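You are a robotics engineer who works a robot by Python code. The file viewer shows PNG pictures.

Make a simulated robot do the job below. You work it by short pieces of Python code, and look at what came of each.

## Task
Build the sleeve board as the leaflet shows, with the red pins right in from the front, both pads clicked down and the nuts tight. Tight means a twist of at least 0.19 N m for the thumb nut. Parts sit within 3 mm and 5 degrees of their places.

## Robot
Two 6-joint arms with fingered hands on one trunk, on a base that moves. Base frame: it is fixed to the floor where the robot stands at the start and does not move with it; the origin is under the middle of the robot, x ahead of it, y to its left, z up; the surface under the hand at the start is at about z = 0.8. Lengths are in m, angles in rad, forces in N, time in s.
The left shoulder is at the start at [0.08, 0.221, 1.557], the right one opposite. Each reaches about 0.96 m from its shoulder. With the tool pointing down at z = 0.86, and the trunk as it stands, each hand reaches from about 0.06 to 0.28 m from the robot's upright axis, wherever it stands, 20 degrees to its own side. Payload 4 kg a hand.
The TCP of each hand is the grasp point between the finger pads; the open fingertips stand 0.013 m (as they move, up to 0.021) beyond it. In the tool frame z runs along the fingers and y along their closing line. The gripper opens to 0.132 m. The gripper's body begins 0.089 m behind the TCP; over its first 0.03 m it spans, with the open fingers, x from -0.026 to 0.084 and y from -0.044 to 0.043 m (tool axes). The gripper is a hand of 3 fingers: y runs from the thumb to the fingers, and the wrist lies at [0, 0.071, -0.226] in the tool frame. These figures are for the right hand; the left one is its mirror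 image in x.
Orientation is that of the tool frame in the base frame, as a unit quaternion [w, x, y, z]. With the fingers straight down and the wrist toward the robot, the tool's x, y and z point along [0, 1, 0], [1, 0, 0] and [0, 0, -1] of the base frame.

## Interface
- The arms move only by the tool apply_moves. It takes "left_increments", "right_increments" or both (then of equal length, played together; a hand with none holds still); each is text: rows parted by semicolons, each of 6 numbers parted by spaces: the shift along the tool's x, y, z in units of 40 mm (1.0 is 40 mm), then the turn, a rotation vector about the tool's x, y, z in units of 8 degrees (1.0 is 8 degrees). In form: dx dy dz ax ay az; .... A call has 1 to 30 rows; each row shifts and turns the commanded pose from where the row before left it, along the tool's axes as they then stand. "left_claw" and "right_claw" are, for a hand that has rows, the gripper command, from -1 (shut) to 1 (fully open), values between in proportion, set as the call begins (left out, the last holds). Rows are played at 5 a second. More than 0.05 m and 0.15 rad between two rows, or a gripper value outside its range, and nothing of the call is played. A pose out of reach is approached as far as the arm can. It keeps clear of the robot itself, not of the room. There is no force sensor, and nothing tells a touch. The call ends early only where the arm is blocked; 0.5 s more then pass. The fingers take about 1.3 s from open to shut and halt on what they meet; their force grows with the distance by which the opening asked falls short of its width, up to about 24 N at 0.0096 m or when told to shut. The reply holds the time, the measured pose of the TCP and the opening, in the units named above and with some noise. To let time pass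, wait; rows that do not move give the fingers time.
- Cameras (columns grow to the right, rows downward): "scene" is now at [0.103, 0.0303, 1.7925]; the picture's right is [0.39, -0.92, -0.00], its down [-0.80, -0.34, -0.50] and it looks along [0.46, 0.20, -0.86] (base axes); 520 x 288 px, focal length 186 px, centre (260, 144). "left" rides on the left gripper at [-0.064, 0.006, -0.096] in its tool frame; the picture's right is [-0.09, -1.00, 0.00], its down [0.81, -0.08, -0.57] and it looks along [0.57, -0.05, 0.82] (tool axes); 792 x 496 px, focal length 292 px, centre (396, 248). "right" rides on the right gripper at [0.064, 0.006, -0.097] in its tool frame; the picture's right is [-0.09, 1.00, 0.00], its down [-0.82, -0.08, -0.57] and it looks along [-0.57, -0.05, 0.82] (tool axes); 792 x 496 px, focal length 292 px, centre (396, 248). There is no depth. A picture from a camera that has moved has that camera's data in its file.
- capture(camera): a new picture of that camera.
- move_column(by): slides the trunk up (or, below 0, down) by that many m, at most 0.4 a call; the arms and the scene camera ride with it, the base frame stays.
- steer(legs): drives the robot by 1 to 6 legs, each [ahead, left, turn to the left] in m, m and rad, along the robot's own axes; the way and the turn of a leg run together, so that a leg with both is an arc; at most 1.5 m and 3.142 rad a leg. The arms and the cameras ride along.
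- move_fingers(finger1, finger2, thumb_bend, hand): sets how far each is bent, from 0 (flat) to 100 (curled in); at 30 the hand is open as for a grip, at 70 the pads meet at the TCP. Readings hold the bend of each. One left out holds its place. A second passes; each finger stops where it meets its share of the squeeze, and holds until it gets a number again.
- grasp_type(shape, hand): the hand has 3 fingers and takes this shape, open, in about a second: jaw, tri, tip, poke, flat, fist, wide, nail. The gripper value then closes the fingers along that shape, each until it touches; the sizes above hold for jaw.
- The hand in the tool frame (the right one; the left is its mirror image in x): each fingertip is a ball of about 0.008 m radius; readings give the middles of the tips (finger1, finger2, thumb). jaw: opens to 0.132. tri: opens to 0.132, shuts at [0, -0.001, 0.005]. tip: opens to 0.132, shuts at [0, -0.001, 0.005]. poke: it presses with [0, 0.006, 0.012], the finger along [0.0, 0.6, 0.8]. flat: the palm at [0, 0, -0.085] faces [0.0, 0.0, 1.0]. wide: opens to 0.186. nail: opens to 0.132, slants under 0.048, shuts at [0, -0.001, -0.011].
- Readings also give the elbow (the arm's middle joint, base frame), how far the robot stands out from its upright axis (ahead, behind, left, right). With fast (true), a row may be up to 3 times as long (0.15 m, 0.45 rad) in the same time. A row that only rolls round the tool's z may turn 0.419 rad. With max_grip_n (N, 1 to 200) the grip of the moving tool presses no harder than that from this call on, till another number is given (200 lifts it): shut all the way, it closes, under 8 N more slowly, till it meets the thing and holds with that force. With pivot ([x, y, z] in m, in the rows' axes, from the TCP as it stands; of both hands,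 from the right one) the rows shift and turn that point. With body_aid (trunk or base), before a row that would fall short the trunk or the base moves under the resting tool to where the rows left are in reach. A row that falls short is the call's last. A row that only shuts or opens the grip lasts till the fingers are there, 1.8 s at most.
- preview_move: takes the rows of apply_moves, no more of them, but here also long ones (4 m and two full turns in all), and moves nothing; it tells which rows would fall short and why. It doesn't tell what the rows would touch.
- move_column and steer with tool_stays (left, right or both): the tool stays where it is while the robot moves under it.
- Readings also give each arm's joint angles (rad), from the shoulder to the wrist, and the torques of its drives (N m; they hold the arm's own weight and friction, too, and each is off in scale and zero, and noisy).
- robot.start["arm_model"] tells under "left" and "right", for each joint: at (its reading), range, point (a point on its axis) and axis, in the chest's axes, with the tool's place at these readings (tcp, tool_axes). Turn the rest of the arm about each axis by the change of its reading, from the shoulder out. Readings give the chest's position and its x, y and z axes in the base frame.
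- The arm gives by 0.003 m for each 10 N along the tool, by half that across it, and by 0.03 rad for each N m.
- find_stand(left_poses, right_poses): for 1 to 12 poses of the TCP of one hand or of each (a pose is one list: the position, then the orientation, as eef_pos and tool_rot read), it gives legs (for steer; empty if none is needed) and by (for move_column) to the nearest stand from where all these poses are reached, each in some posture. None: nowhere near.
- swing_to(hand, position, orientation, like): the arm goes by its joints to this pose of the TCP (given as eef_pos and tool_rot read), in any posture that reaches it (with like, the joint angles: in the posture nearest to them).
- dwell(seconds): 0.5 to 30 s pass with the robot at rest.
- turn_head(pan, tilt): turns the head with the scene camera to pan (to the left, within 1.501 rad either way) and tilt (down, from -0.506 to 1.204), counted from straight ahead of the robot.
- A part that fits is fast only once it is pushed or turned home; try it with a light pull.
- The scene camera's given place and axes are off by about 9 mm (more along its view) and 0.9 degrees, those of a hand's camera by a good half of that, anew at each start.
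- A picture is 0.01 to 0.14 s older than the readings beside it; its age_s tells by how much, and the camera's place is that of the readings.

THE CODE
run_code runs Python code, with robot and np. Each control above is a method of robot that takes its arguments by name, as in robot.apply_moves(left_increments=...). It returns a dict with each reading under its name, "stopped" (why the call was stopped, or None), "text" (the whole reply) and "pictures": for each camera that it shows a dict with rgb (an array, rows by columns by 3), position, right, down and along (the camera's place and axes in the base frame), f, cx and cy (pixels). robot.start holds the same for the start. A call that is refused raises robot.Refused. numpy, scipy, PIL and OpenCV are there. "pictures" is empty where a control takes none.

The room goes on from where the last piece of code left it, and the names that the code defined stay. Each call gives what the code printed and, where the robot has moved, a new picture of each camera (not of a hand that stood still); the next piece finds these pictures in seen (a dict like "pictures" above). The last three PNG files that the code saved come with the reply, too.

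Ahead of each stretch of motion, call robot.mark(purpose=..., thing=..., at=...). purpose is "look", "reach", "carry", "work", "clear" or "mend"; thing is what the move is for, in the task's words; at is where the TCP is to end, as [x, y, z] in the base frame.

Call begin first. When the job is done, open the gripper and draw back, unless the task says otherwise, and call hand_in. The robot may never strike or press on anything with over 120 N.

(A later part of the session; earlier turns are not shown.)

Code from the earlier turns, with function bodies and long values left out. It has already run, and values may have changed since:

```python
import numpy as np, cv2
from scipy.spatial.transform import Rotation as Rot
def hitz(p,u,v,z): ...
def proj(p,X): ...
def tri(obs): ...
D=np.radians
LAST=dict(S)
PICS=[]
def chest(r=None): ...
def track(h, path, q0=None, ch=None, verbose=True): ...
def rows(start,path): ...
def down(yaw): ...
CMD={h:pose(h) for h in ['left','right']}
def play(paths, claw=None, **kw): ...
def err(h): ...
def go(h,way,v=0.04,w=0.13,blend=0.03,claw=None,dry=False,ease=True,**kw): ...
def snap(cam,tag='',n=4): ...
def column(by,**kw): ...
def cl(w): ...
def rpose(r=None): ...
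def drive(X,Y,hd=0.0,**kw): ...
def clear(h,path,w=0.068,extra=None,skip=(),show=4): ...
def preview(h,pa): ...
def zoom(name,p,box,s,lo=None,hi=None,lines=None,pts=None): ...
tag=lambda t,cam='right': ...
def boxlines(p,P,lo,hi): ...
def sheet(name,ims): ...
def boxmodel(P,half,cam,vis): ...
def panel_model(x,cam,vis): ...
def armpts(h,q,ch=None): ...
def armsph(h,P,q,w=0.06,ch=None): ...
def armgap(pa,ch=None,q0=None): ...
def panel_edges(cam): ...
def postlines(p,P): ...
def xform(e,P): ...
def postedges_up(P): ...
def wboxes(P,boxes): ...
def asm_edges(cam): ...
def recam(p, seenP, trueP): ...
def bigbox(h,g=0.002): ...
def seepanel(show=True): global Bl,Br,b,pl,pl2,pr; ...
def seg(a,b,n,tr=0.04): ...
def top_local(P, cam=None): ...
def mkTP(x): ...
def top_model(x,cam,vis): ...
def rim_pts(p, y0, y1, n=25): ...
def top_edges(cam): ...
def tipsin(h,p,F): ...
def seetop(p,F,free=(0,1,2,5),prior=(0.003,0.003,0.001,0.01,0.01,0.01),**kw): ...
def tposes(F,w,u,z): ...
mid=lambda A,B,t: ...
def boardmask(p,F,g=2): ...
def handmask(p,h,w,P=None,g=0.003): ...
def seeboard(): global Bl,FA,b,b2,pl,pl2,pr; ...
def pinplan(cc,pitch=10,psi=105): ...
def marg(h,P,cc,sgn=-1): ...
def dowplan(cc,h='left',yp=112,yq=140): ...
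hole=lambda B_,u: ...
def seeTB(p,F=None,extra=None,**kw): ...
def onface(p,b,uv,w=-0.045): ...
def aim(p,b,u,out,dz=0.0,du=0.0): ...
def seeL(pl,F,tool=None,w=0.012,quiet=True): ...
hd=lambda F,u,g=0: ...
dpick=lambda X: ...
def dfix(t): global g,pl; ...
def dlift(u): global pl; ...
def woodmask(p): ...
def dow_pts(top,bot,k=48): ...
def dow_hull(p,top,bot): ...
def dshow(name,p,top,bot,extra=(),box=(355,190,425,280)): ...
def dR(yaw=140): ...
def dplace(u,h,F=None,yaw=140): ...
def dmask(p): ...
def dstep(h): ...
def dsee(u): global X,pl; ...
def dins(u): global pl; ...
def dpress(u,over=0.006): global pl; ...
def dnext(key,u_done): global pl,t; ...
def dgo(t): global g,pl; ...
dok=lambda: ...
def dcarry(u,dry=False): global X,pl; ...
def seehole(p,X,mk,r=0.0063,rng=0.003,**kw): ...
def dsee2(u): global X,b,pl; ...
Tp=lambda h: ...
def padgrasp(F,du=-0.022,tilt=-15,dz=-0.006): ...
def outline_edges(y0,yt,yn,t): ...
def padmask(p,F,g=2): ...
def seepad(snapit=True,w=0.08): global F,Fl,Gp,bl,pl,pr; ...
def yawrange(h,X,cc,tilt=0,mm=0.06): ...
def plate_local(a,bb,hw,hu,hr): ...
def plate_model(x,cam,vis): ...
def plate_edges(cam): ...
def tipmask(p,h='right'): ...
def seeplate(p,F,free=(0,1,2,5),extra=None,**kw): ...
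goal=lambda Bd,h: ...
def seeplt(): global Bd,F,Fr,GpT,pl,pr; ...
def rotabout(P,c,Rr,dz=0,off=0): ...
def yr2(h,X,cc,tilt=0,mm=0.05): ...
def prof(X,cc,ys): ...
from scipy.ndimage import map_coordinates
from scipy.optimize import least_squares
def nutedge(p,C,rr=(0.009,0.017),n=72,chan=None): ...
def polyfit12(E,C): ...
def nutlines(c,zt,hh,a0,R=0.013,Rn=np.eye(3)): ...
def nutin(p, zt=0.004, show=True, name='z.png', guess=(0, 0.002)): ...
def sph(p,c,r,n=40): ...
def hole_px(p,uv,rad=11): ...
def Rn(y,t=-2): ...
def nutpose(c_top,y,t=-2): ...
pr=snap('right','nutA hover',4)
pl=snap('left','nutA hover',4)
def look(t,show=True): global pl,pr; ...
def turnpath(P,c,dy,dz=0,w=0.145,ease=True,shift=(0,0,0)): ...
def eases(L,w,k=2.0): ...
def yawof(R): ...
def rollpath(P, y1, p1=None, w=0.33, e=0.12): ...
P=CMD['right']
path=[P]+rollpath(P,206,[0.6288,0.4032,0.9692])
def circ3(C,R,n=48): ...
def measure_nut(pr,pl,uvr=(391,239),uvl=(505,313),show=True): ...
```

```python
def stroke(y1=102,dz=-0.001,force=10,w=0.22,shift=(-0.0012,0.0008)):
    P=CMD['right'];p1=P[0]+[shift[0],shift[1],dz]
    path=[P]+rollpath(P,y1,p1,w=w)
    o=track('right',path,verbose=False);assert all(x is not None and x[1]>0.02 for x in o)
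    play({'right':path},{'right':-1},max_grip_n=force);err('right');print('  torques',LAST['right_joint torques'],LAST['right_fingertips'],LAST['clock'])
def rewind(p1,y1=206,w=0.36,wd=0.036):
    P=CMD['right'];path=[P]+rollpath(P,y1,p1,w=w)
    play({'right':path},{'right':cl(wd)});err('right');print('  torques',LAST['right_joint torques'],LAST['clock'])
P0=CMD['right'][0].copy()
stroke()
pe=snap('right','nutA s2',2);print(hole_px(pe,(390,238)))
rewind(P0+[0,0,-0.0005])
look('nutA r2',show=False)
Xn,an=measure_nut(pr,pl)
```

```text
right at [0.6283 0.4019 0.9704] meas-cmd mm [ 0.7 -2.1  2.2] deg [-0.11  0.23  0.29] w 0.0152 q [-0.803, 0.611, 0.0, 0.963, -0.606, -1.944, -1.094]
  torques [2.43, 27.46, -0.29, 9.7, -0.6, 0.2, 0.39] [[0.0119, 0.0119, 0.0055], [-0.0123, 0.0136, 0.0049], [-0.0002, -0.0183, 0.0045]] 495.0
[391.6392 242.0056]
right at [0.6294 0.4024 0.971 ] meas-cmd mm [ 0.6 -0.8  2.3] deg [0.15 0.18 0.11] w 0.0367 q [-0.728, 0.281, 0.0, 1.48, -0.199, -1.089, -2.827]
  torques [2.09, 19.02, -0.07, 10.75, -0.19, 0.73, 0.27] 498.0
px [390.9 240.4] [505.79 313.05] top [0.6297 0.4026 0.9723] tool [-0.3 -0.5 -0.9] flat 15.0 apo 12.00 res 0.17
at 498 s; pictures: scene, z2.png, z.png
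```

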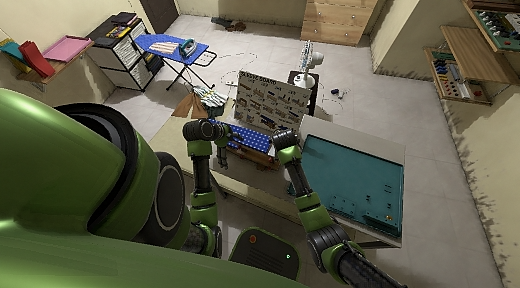

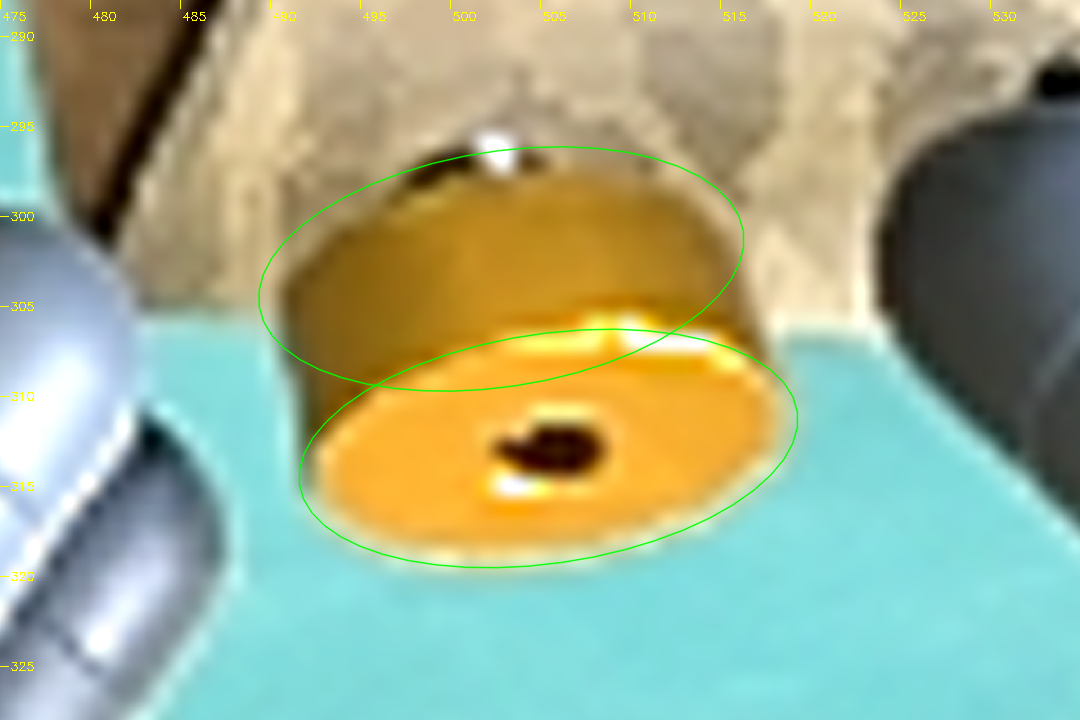

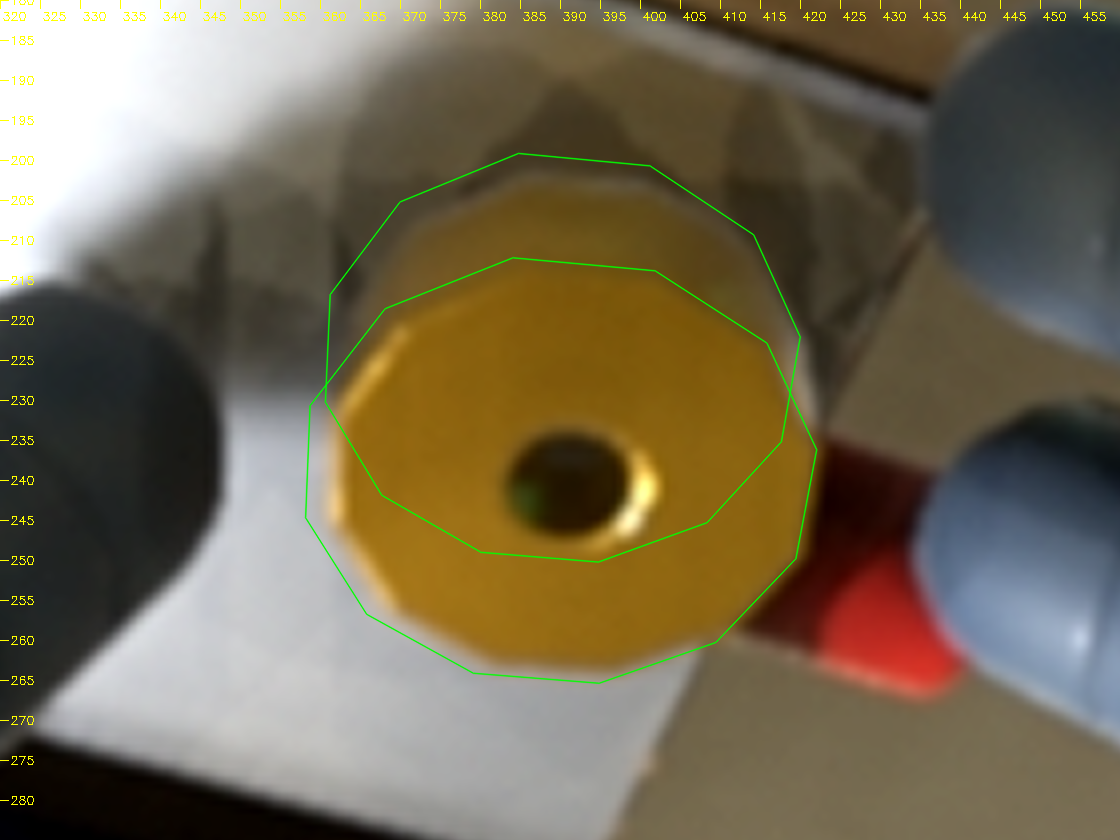

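```python
def edge_y(p,x0,x1,y0,y1):
    a=p['rgb'].astype(float);g=(a[...,0]-a[...,2])[y0:y1,x0:x1]
    out=[]
    for col in g.T:
        hi=col[:2].mean();lo=col[-2:].mean();out.append(y0-0.5+np.sum((col-lo)/(hi-lo)))
    return np.array(out)
def nutblob(p,box=(485,303,525,325)):
    x0,y0,x1,y1=box;a=p['rgb'].astype(float)[y0:y1,x0:x1];return a
for t in ('nutA hover','nutA on','nutA on2','nutA r1','nutA r2'):
    p=tag(t,'left');y={'nutA hover':327,'nutA on':321}.get(t,319)
    e=edge_y(p,499,509,y-3,y+5)
    print(t,'nut far edge %.2f'%e.mean(),'plate edge',edge_y(p,519,522,302,311).mean().round(2),edge_y(p,543,550,303,312).mean().round(2),edge_y(p,484,489,302,310).mean().round(2))
p=tag('nutA s2');zoom('z.png',p,(320,170,460,290),7)
Xs=p['tool'][0]+p['tool'][1]@[0,0,-0.001];E=nutedge(p,hitz(p,391.6,242,Xs[2]),rr=(0.009,0.016));print(polyfit12(E,Xs))
for t in ('nutA r1','nutA r2'):
    zoom(t[-2:]+'.png',tag(t,'left'),(475,285,570,325),14)
```

```text
nutA hover nut far edge 326.83 plate edge 305.85 307.37 304.82
nutA on nut far edge 321.20 plate edge 310.11 307.29 306.74
code332:6: RuntimeWarning: divide by zero encountered in divide
  hi=col[:2].mean();lo=col[-2:].mean();out.append(y0-0.5+np.sum((col-lo)/(hi-lo)))
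code332:6: RuntimeWarning: invalid value encountered in divide
  hi=col[:2].mean();lo=col[-2:].mean();out.append(y0-0.5+np.sum((col-lo)/(hi-lo)))
nutA on2 nut far edge 319.44 plate edge nan 306.95 305.38
nutA r1 nut far edge 319.16 plate edge 306.36 307.0 305.65
nutA r2 nut far edge 318.98 plate edge 306.19 306.83 305.71
(array([0.6291, 0.4022]), np.float64(0.011892063688649243), np.float64(16.863246106453257), np.float64(0.11570775673268222))
at 498 s; pictures: z.png, r1.png, r2.png
```

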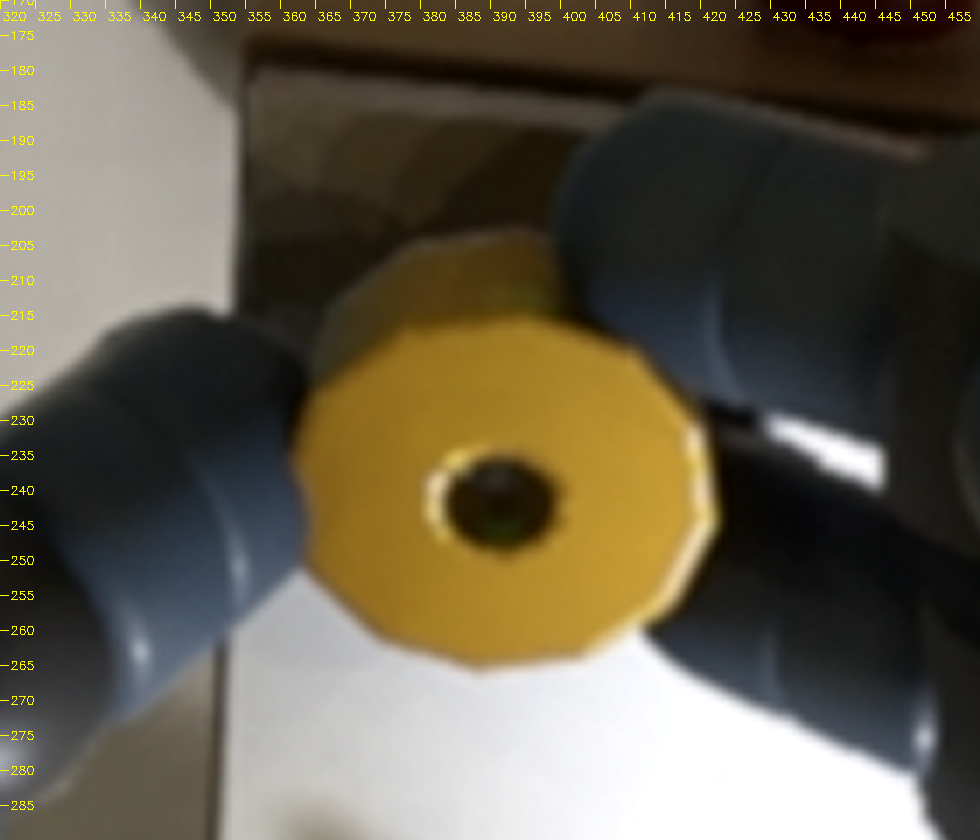

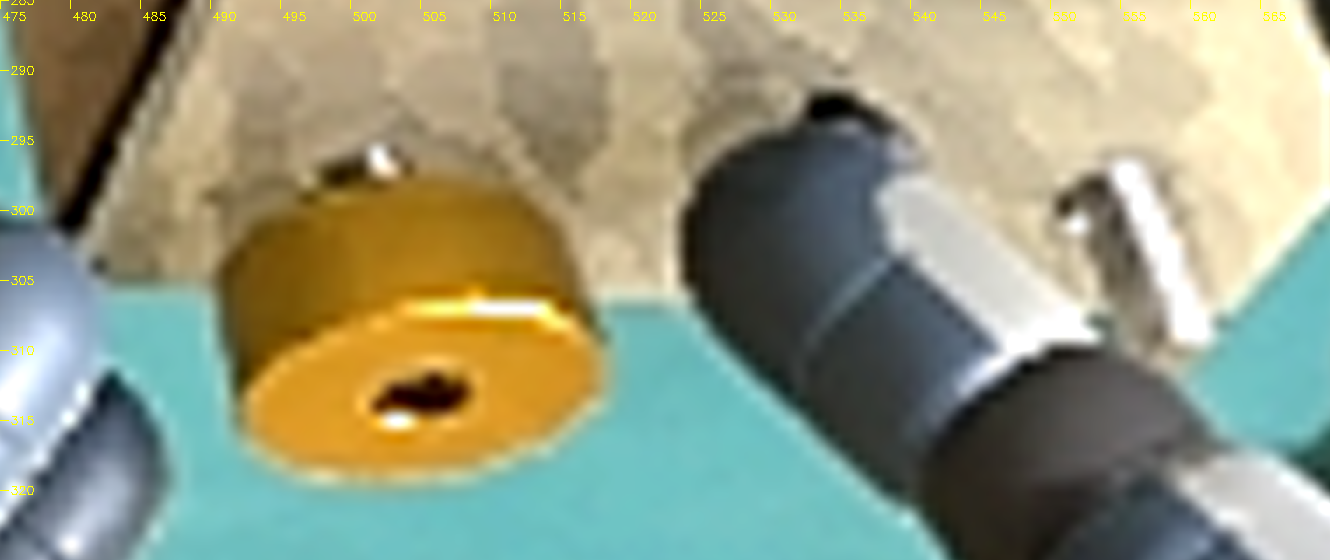

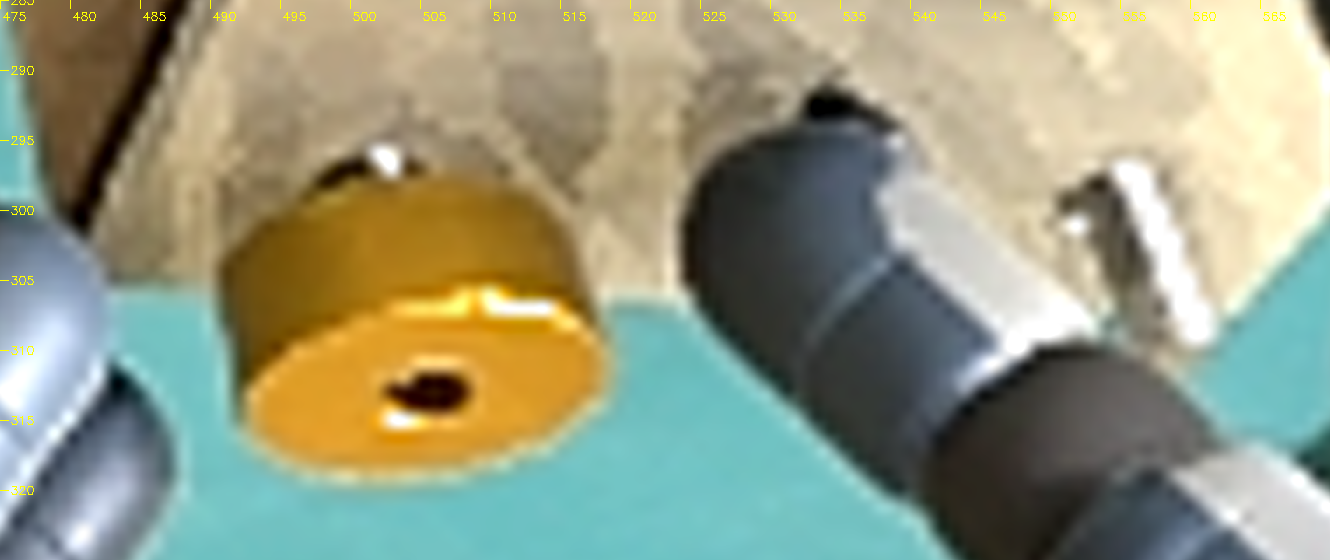

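```python
print([ (p['tag'],p['cam']) for p in PICS][-40:])
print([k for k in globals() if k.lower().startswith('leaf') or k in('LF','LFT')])
p=tag('nutA r2');zoom('z.png',p,(0,200,200,400),5,lo=0,hi=130)
p=tag('nutA s1');zoom('z2.png',p,(300,300,560,496),5,lo=0,hi=150)
import os;print(sorted(os.listdir('.'))[:200])
```

```text
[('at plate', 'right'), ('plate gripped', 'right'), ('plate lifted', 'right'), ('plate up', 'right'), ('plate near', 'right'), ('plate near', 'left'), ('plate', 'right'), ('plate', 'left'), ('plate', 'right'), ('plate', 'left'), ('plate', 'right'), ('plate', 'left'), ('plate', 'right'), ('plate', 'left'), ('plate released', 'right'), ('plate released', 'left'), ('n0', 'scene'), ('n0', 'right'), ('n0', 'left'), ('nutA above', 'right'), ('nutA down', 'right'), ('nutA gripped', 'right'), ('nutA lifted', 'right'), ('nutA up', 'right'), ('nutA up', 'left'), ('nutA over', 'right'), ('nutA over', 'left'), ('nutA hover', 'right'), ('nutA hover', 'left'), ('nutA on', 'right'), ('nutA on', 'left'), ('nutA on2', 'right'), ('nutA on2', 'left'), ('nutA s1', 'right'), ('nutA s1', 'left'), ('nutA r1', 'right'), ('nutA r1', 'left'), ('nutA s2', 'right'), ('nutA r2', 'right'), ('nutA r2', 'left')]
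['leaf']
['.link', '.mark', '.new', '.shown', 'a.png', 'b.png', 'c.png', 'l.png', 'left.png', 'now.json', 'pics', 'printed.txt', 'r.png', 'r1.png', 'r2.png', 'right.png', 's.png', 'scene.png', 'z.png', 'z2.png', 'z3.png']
at 498 s; pictures: z.png, z2.png
```

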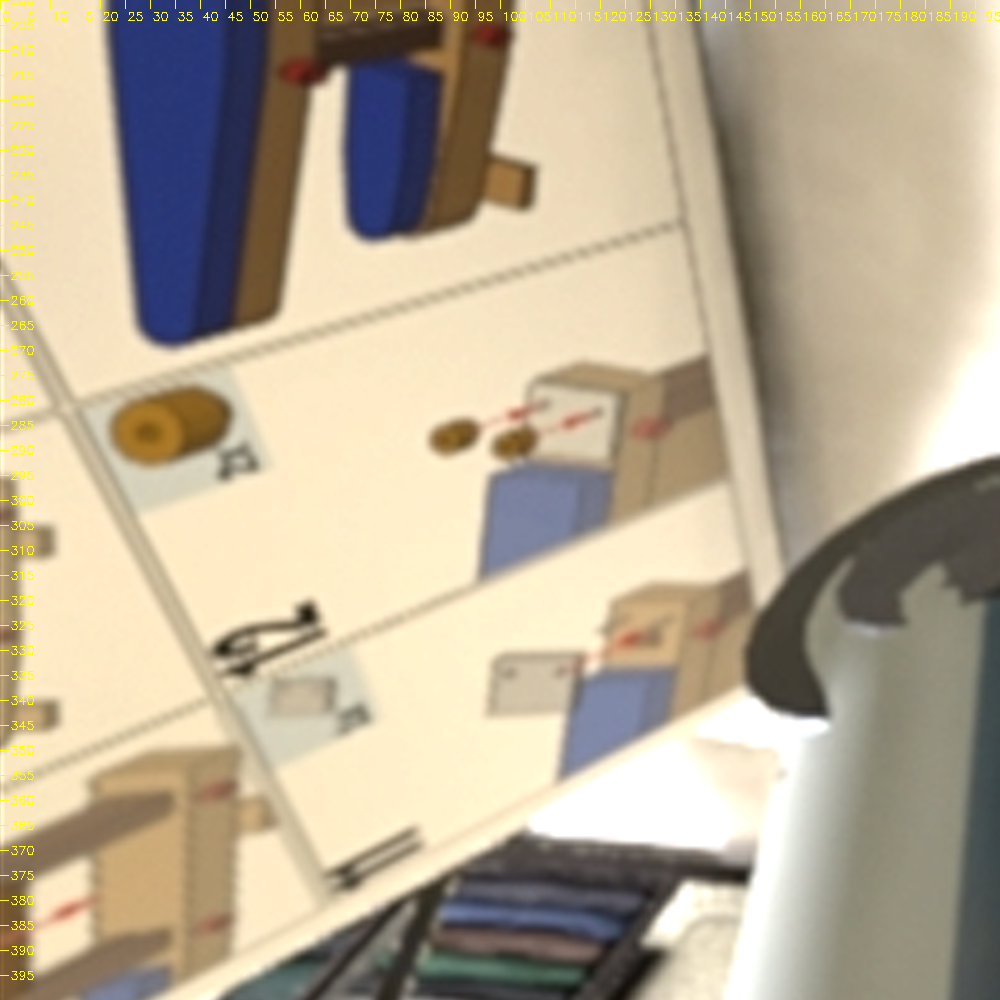

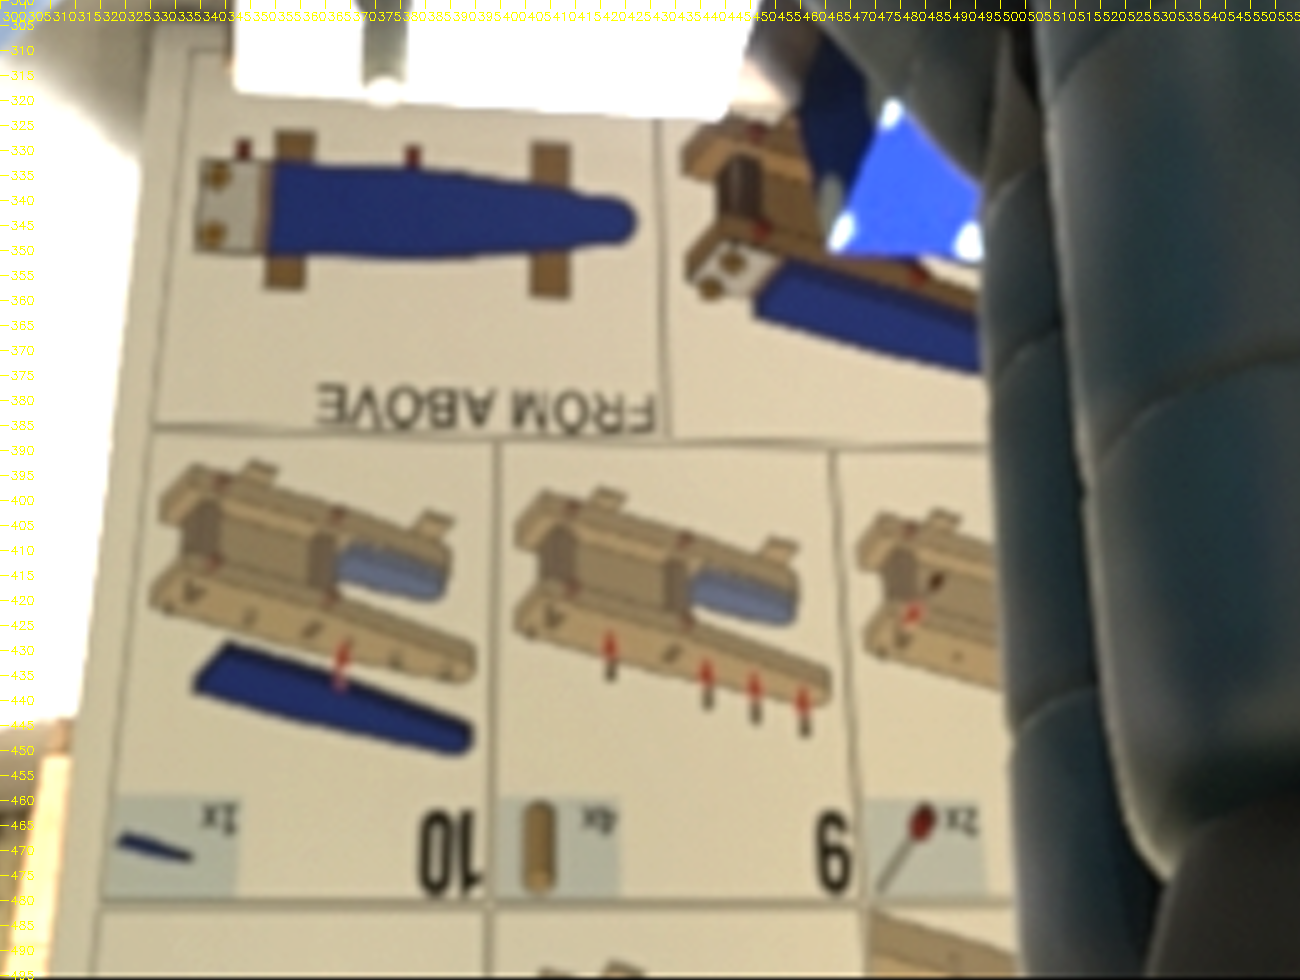

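```python
def flat_in_hand(p,z=-0.001):
    Pt=p['tool'];h=hole_px(p,(391,240));h=hole_px(p,h);C=hitz(p,*h,Pt[0][2]-z)
    E=nutedge(p,C,rr=(0.009,0.016),chan=lambda a:(a[...,0]-a[...,2])/(a.sum(-1)+30)*400)
    # leave out the places where the tips cover the rim
    d=(E-C)@Pt[1];t=np.degrees(np.arctan2(d[:,0],d[:,1]));k=(np.abs(t)>58)&(np.abs(t)<155)
    f=polyfit12(E[k],C);y=yawof(Pt[1]);print('hole',h.round(1),'yaw %.1f flat %.1f in hand %.1f apo %.2f n %d'%(y,f[2],(f[2]-y+15)%30-15,f[1]*1e3,k.sum()))
    return f[2]
for t in ('nutA over','nutA on2','nutA s1','nutA r1','nutA s2','nutA r2'): print(t,end=' ');flat_in_hand(tag(t))
P=CMD['right']
play({'right':[P]},{'right':-1},max_grip_n=12);print(LAST['right_fingertips'],LAST['right_joint torques'],LAST['clock'])
pa=snap('right','s3a',3);flat_in_hand(pa)
p1=P[0]+[-0.0005,0.0004,-0.002]
play({'right':[(p1,down(200)),(p1,down(187)),(p1,down(174)),(p1,down(161))]});err('right');print(LAST['right_fingertips'],LAST['right_joint torques'],LAST['clock'])
pb=snap('right','s3b',3);flat_in_hand(pb);pl=snap('left','s3b',4)
zoom('z.png',pa,(330,180,460,290),7);zoom('z2.png',pb,(330,180,460,290),7);zoom('z3.png',pl,(475,285,570,325),14)
```

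```text
nutA over hole [387.9 235.1] yaw 204.0 flat 26.5 in hand 2.5 apo 12.30 n 39
nutA on2 hole [386.7 236.7] yaw 203.9 flat 29.6 in hand 5.7 apo 11.92 n 39
nutA s1 hole [388.6 236.8] yaw 102.2 flat 21.8 in hand 9.5 apo 12.30 n 34
nutA r1 hole [391.1 239. ] yaw 206.2 flat 18.6 in hand -7.6 apo 11.97 n 39
nutA s2 hole [391.7 242. ] yaw 102.2 flat 19.2 in hand 7.0 apo 12.38 n 33
nutA r2 hole [390.9 240.4] yaw 206.1 flat 17.6 in hand -8.5 apo 11.99 n 39
[[0.0123, 0.0149, 0.0044], [-0.0116, 0.0155, 0.0052], [-0.0003, -0.0184, 0.003]] [1.91, 20.4, 0.01, 11.37, -0.42, 0.69, 0.32] 499.6
hole [391.5 239.8] yaw 205.9 flat 17.1 in hand -8.8 apo 12.06 n 39
right at [0.6299 0.4033 0.968 ] meas-cmd mm [ 1.6 -0.3  1.3] deg [ 0.15  0.21 -0.23] w 0.0184 q [-0.812, 0.384, 0.0, 1.326, -0.634, -1.417, -1.983]
[[0.0112, 0.0133, 0.0039], [-0.0121, 0.0133, 0.0049], [-0.0003, -0.0182, 0.0038]] [2.2, 20.63, -0.1, 9.43, -0.9, 0.38, 0.32] 501.0
hole [391.7 242.1] yaw 160.9 flat 7.7 in hand -3.2 apo 12.51 n 36
at 501 s; pictures: scene, right, z.png, z2.png, z3.png
```

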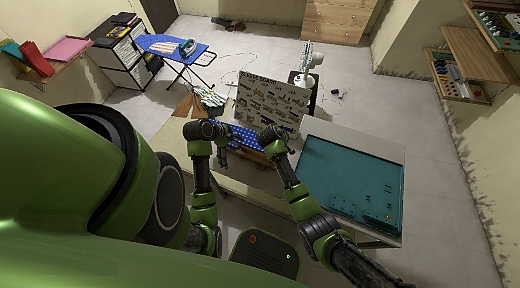

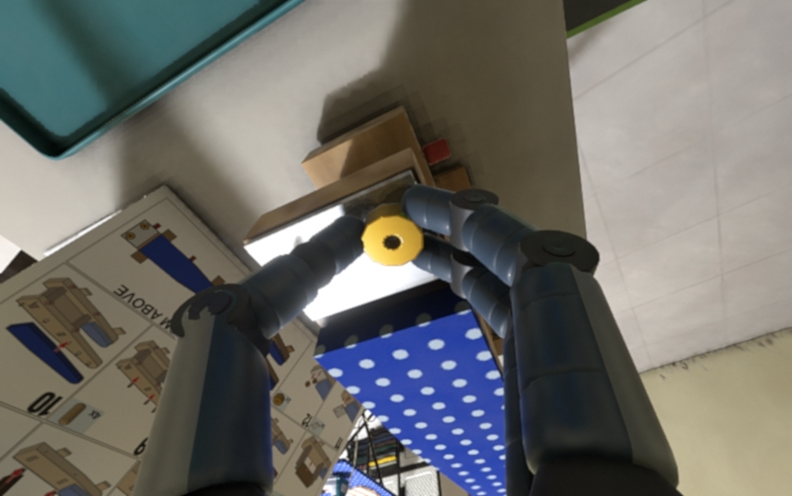

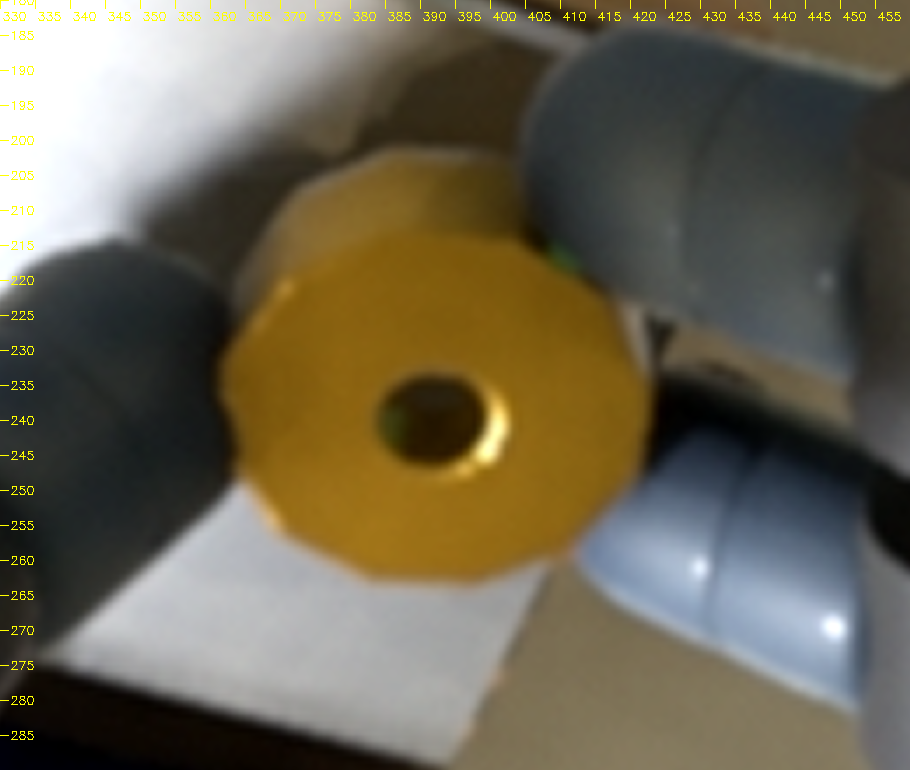

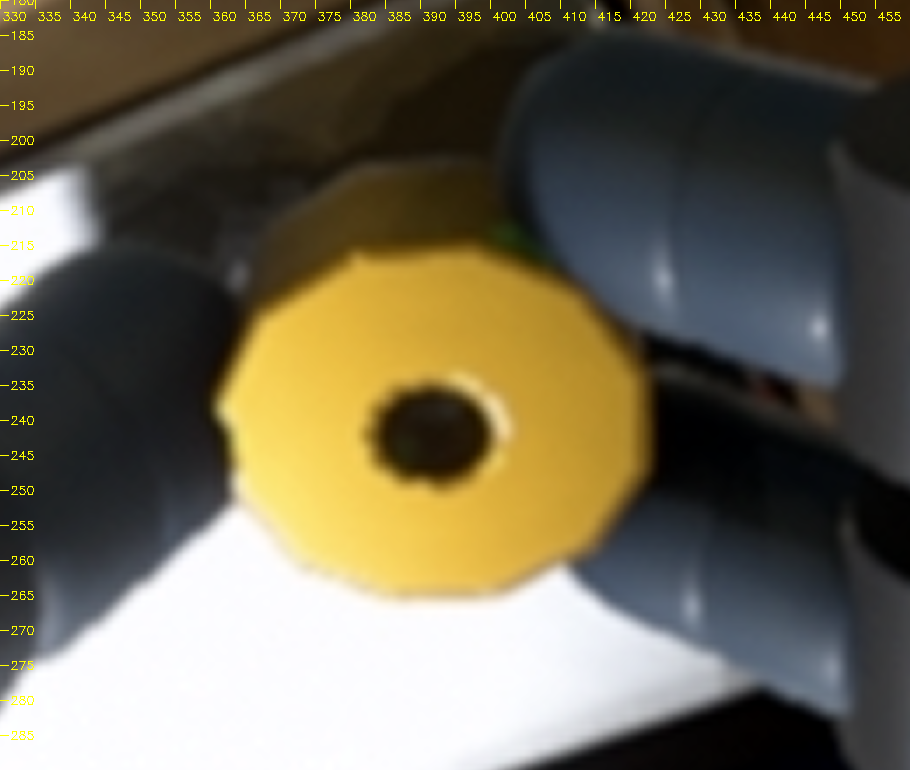

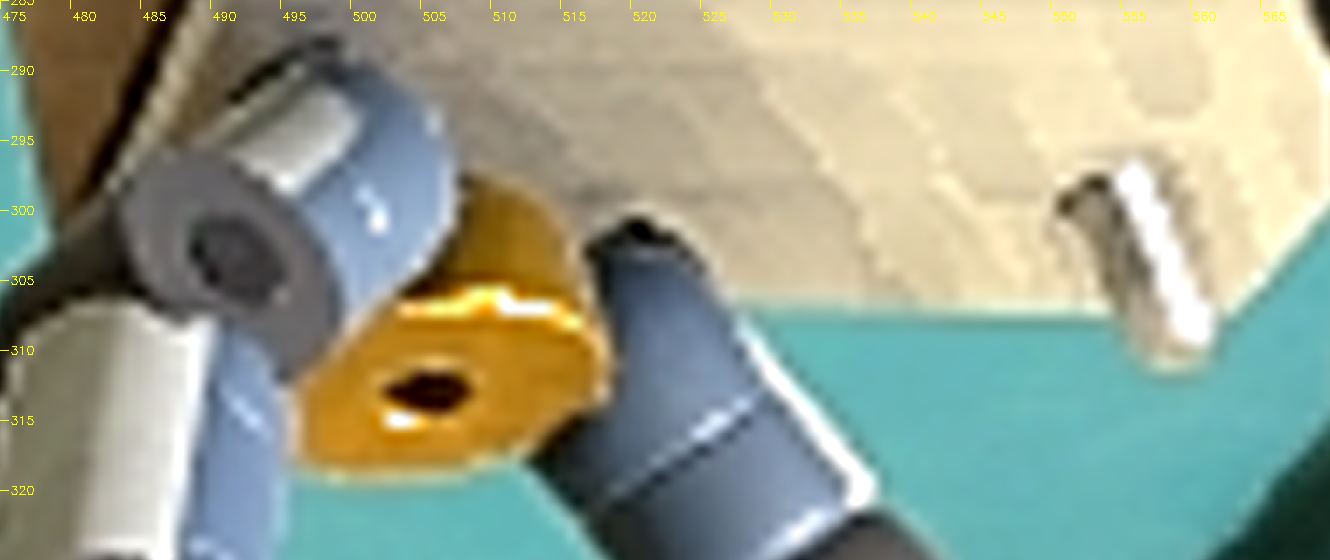

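```python
print(hole_px(pl,(505.5,313),rad=5))
ys=np.arange(210,-131,-5);c0=chest()[0];print(c0)
for nm,X in (('front',np.array([0.629,0.403,0.969])),('back',np.array([0.683,0.403,0.969]))):
  for z in (1.56,1.575,1.585):
    for dy in (0,0.02,0.04,0.06,0.08,0.10,0.12,0.14,0.16):
      Q=prof(X,np.r_[c0[0],c0[1]+dy,z],ys)
      if np.isnan(Q[:,0]).sum()==0 and np.nanmin(Q[:,5])>-2.0: print(nm,z,dy,'min elbow %.2f'%np.nanmin(Q[:,3]),'min J6 %.2f'%np.nanmin(Q[:,5]),'J7',Q[0,6].round(2),Q[-1,6].round(2),'max dq',np.abs(np.diff(Q,axis=0)).max(0).round(2))
print(LAST['trunk travel left (down, up)'],LAST['stands out'])
```

```text
[505.7237 312.9444]
[0.1269 0.2668 1.5197]
front 1.56 0.02 min elbow 0.46 min J6 -1.97 J7 -2.94 2.86 max dq [0.01 0.02 0.   0.04 0.08 0.05 0.12]
front 1.575 0.04 min elbow 0.51 min J6 -1.97 J7 -2.97 2.81 max dq [0.01 0.02 0.   0.04 0.08 0.05 0.12]
front 1.585 0.04 min elbow 0.38 min J6 -1.90 J7 -2.97 2.8 max dq [0.01 0.02 0.   0.04 0.08 0.05 0.13]
front 1.585 0.06 min elbow 0.58 min J6 -1.99 J7 -3.01 2.76 max dq [0.01 0.02 0.   0.04 0.08 0.05 0.13]
back 1.56 0.1 min elbow 0.43 min J6 -1.96 J7 3.1 2.62 max dq [0.01 0.02 0.   0.04 0.08 0.05 6.16]
back 1.575 0.12 min elbow 0.43 min J6 -1.94 J7 3.05 2.56 max dq [0.01 0.02 0.   0.04 0.08 0.05 6.16]
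back 1.585 0.14 min elbow 0.47 min J6 -1.94 J7 3.0 2.51 max dq [0.01 0.02 0.   0.04 0.08 0.05 6.15]
back 1.585 0.16 min elbow 0.59 min J6 -1.99 J7 2.95 2.47 max dq [0.01 0.02 0.   0.03 0.08 0.05 6.15]
[-0.772, 0.068] [0.569, 0.29, 0.419, 0.32]
at 501 s; pictures: none, as the robot has not moved
```

```python
P=CMD['right']
p1=P[0]+[-0.0006,0.0005,0]
play({'right':rollpath(P,102,p1,w=0.22)});err('right');print(LAST['right_fingertips'],LAST['right_joint torques'],LAST['clock'])
pb=snap('right','s3c',3);flat_in_hand(pb)
P=CMD['right']
path=[P,(P[0]+[0.0005,-0.0005,0.008],down(108))]+rollpath((P[0]+[0.0005,-0.0005,0.008],down(108)),203,[0.6290,0.4032,0.981],w=0.36)
play({'right':path},{'right':cl(0.038)});err('right')
look('nutA r3',show=False)
print(hole_px(pl,(505.5,313),rad=5),edge_y(pl,499,509,316,324).mean(),edge_y(pl,519,545,302,311).mean())
zoom('z3.png',pl,(475,285,570,335),14)
```

```text
right at [0.629  0.4021 0.9699] meas-cmd mm [ 1.3 -2.   3.2] deg [ 0.11 -0.    0.07] w 0.0183 q [-0.803, 0.607, 0.0, 0.965, -0.606, -1.939, -1.087]
[[0.0112, 0.0133, 0.0039], [-0.0121, 0.0133, 0.0049], [-0.0003, -0.0182, 0.0038]] [1.1, 23.74, 0.01, 8.33, 0.1, -0.04, 0.07] 502.7
hole [391.9 242.5] yaw 102.1 flat 10.8 in hand -1.3 apo 12.58 n 32
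right at [0.6301 0.402  0.9831] meas-cmd mm [ 1.1 -1.2  2.1] deg [-0.25  0.07  0.08] w 0.0378 q [-0.738, 0.291, 0.0, 1.503, -0.243, -1.136, -2.773]
[505.0714 312.7857] 318.74862877423965 305.96279197119645
at 506 s; pictures: scene, right, z3.png
```

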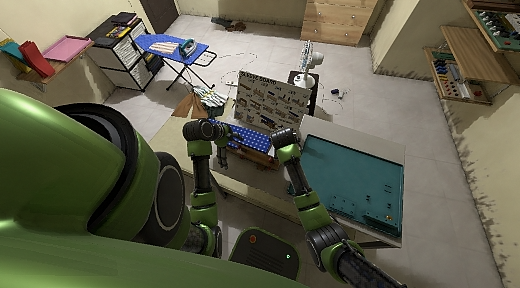

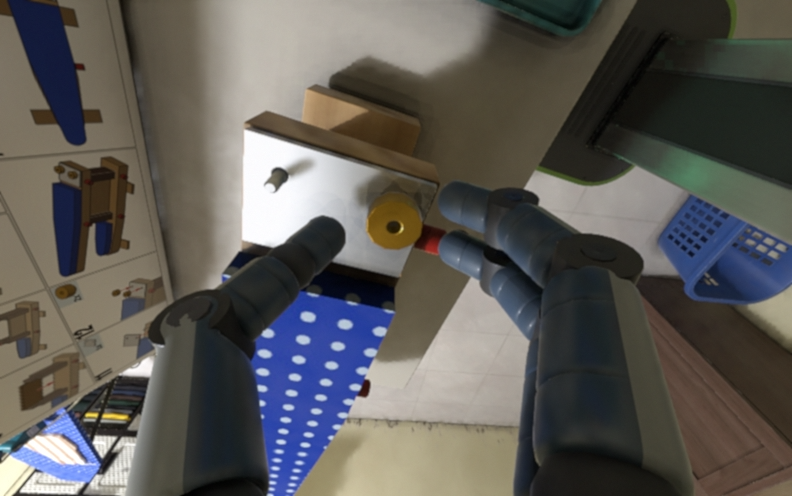

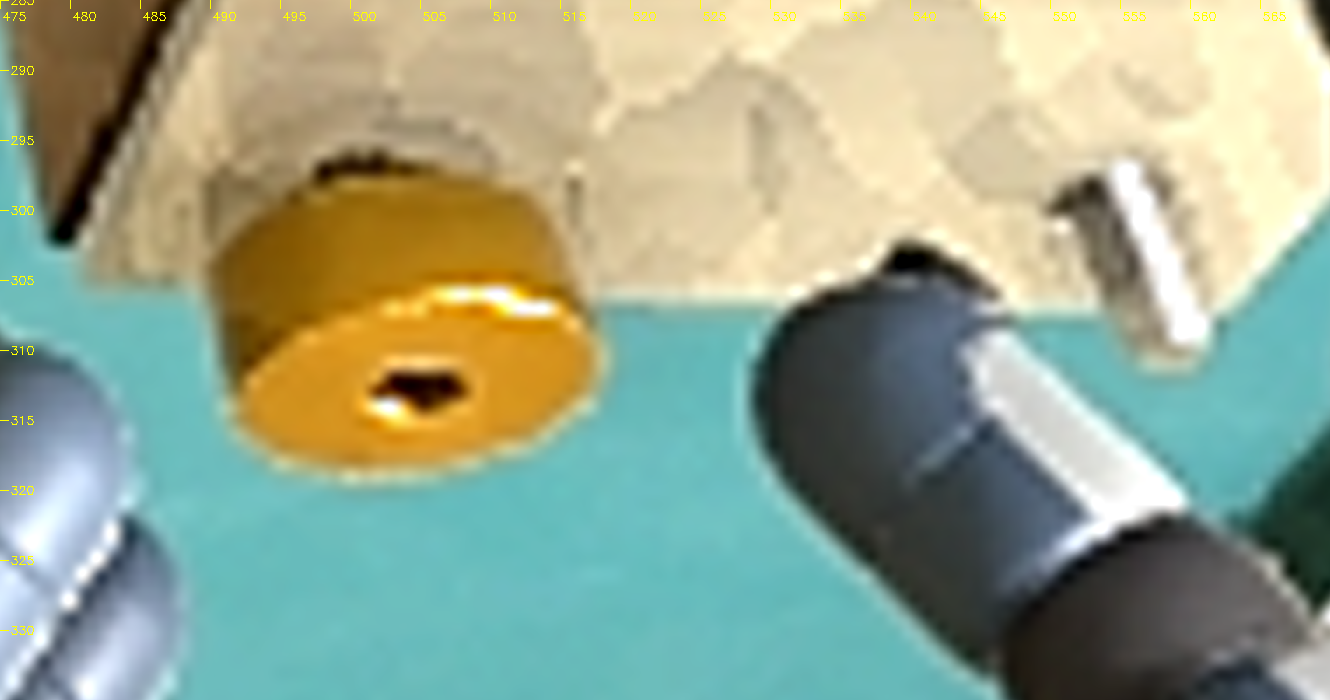

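```python
t0,R0=rpose();hd=Rot.from_matrix(R0).as_rotvec()[2]
r=drive(t0[0],t0[1]+0.04,hd,tool_stays='both');print(r['clock'],chest()[0])
c0=chest()[0];X=np.array([0.629,0.403,0.968])
for z in (1.56,1.565,1.57,1.575,1.58,1.585):
    Q=prof(X,np.r_[c0[:2],z],ys);print(z,'min elbow %.2f'%np.nanmin(Q[:,3]),'min J6 %.2f'%np.nanmin(Q[:,5]),np.isnan(Q[:,0]).sum())
```

```text
robot [0.1224 0.3024] 0.34 None
left at [0.5177 0.5709 1.0449] meas-cmd mm [-1.7 -2.5  0.2] deg [ 0.28 -0.07  0.17] w 0.1318 q [0.374, -0.255, 0.0, 2.29, 0.447, -1.445, 2.868]
right at [0.6296 0.4016 0.9829] meas-cmd mm [ 0.6 -1.6  1.9] deg [ 0.    0.   -0.18] w 0.0378 q [-0.672, 0.22, 0.0, 1.6, -0.197, -1.148, -2.845]
507.3 [0.1263 0.3049 1.5201]
1.56 min elbow 0.60 min J6 -2.04 0
1.565 min elbow 0.57 min J6 -2.01 0
1.57 min elbow 0.52 min J6 -1.98 0
1.575 min elbow 0.47 min J6 -1.95 0
1.58 min elbow 0.40 min J6 -1.92 0
1.585 min elbow 0.29 min J6 -1.88 0
at 507 s; pictures: scene
```

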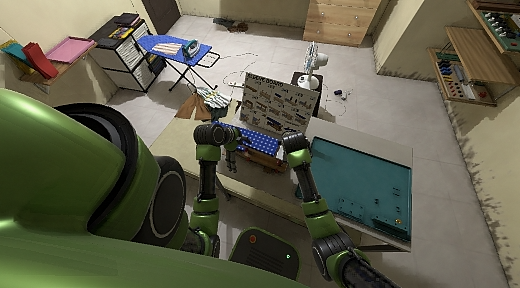

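```python
r=column(0.055,tool_stays='both');print(r['stopped'],r['clock'],chest()[0]);err('right');err('left')
look('nutA r3b',show=False)
Xn,an=measure_nut(pr,pl,(394,227),(505,313))
def rollpath(P,y1,p1=None,w=0.33,e=0.12,y0=None):
    y0=yawof(P[1]) if y0 is None else y0;p1=P[0] if p1 is None else np.array(p1);sg=np.sign(y1-y0);ed=np.degrees(e)
    pm=(P[0]+p1)/2
    out=[(pm,down(y0+sg*ed))];L=abs(y1-y0)-2*ed;n=int(np.ceil(D(L)/w))
    out+=[(pm,down(y0+sg*(ed+L*(i+1)/n))) for i in range(n)]
    out.append((p1,down(y1)));return out
Pg=(np.array([0.629,0.4032,0.9685]),down(205))
path=[Pg]+rollpath(Pg,-131,w=0.28)
o=track('right',path)
print(robot.preview_move(right_increments=';'.join(rows(CMD['right'],path)))['text'])
armgap({'left':[CMD['left']]*len(path),'right':path})
clear('right',path,w=0.038,skip=('studs','top','ten0'))
```

```text
None 508.7 [0.1276 0.3066 1.5733]
right at [0.6293 0.4019 0.982 ] meas-cmd mm [ 0.3 -1.3  1. ] deg [-0.16 -0.01 -0.18] w 0.0378 q [-0.674, 0.211, 0.0, 1.45, -0.215, -0.997, -2.808]
left at [0.5192 0.571  1.0452] meas-cmd mm [-0.2 -2.4  0.5] deg [0.22 0.01 0.  ] w 0.1318 q [0.375, -0.297, 0.0, 2.159, 0.463, -1.29, 2.789]
px [392.4 226.6] [506.5  313.01] top [0.6294 0.4024 0.9719] tool [-0.7  0.  10.4] flat 15.0 apo 11.96 res 0.17
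right n 24 unreach 0 min margin 0.02 max jump 0.33 end [-0.6   0.22  0.    1.4   0.2  -0.94  2.84]
every row is in reach
right fingertips at the last pose, as now bent (base frame): [[0.498, 0.527, 0.965], [0.476, 0.538, 0.965], [0.511, 0.582, 0.966]]
arm gap mm [135 130 111  94  78  67  61  62  69  83  99  91  85  87  94 107 123 117 114 115 120 130 133 134]
clear [('bpad', 8, 6.5, 6), ('h2', 10, 2.5, 5), ('panel', 30, 9.5, 5), ('post0', 31, 0.0, 10)]
at 509 s; pictures: scene, z2.png, z.png
```

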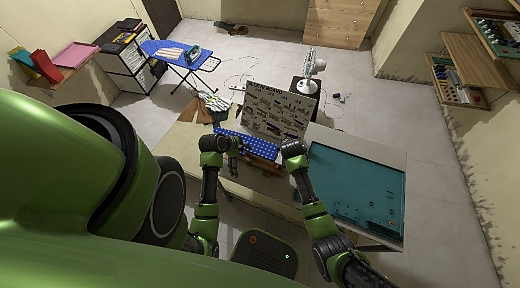

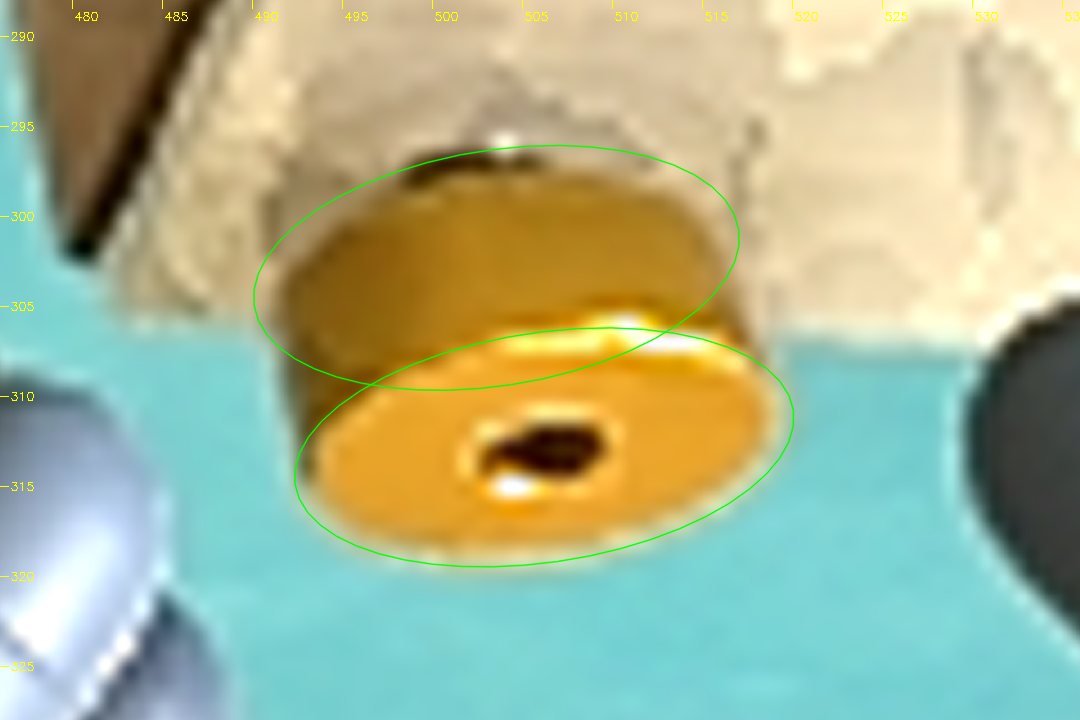

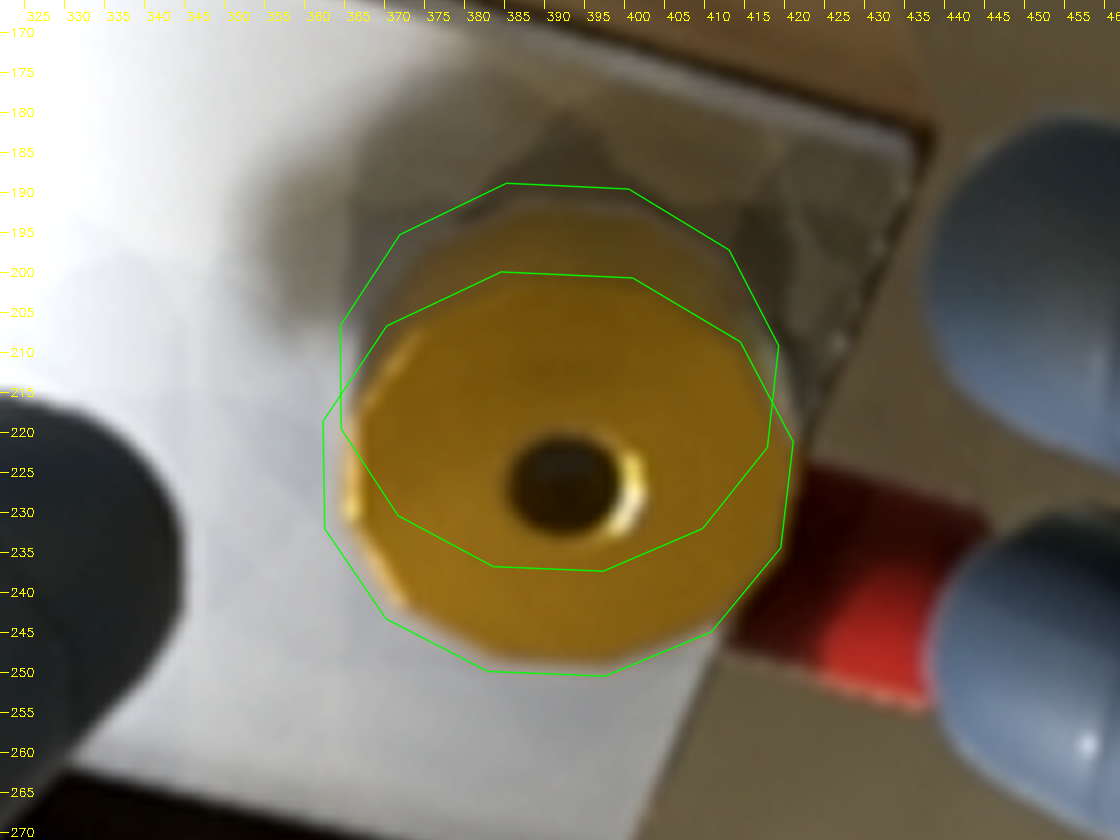

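```python
r=column(0.006,tool_stays='both');print(r['stopped'],r['clock'],chest()[0])
Pg=(np.array([0.6290,0.4036,0.9685]),down(205))
path=[Pg]+rollpath(Pg,-131,w=0.26)
o=track('right',path);print(min(x[0][3] for x in o),min(x[0][5] for x in o))
go('right',[Pg],v=0.008)
pl0=snap('left','L0',4);pr=snap('right','L0',3);flat_in_hand(pr)
def shiftimg(pa,pb,box):
    x0,y0,x1,y1=box
    A=pa['rgb'].astype(np.float32).mean(-1);B=pb['rgb'].astype(np.float32).mean(-1)
    yy,xx=np.mgrid[y0:y1,x0:x1];a=A[y0:y1,x0:x1]
    def res(x): 
        b=map_coordinates(B,[yy+x[1],xx+x[0]],order=1);return (b*x[2]+x[3]-a).ravel()
    s=least_squares(res,[0.01,0.01,1,0],loss='soft_l1',f_scale=8,diff_step=None,x_scale=[1,1,0.1,10]);return s.x[:2]
PADBOX=(520,215,565,272)
print(shiftimg(tag('nutA r3b','left'),pl0,PADBOX))
```

```text
None 509.4 [0.1268 0.3069 1.5782]
right n 25 unreach 0 min margin 0.05 max jump 0.32 end [-0.6   0.22  0.    1.38  0.2  -0.92  2.83]
0.49008727380913475 -1.9569342528627107
right n 2 unreach 0 min margin 0.16 max jump 0.04 end [-0.67  0.22  0.    1.38 -0.19 -0.92 -2.84]
right at [0.6303 0.4038 0.9708] meas-cmd mm [1.3 0.2 2.3] deg [-0.1   0.24 -0.13] w 0.0378 q [-0.668, 0.215, 0.0, 1.4, -0.192, -0.944, -2.841]
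hole [393.4 239.9] yaw 204.9 flat 13.7 in hand -11.2 apo 12.05 n 39
[-0.7605 -0.1725]
at 510 s; pictures: scene, right
```

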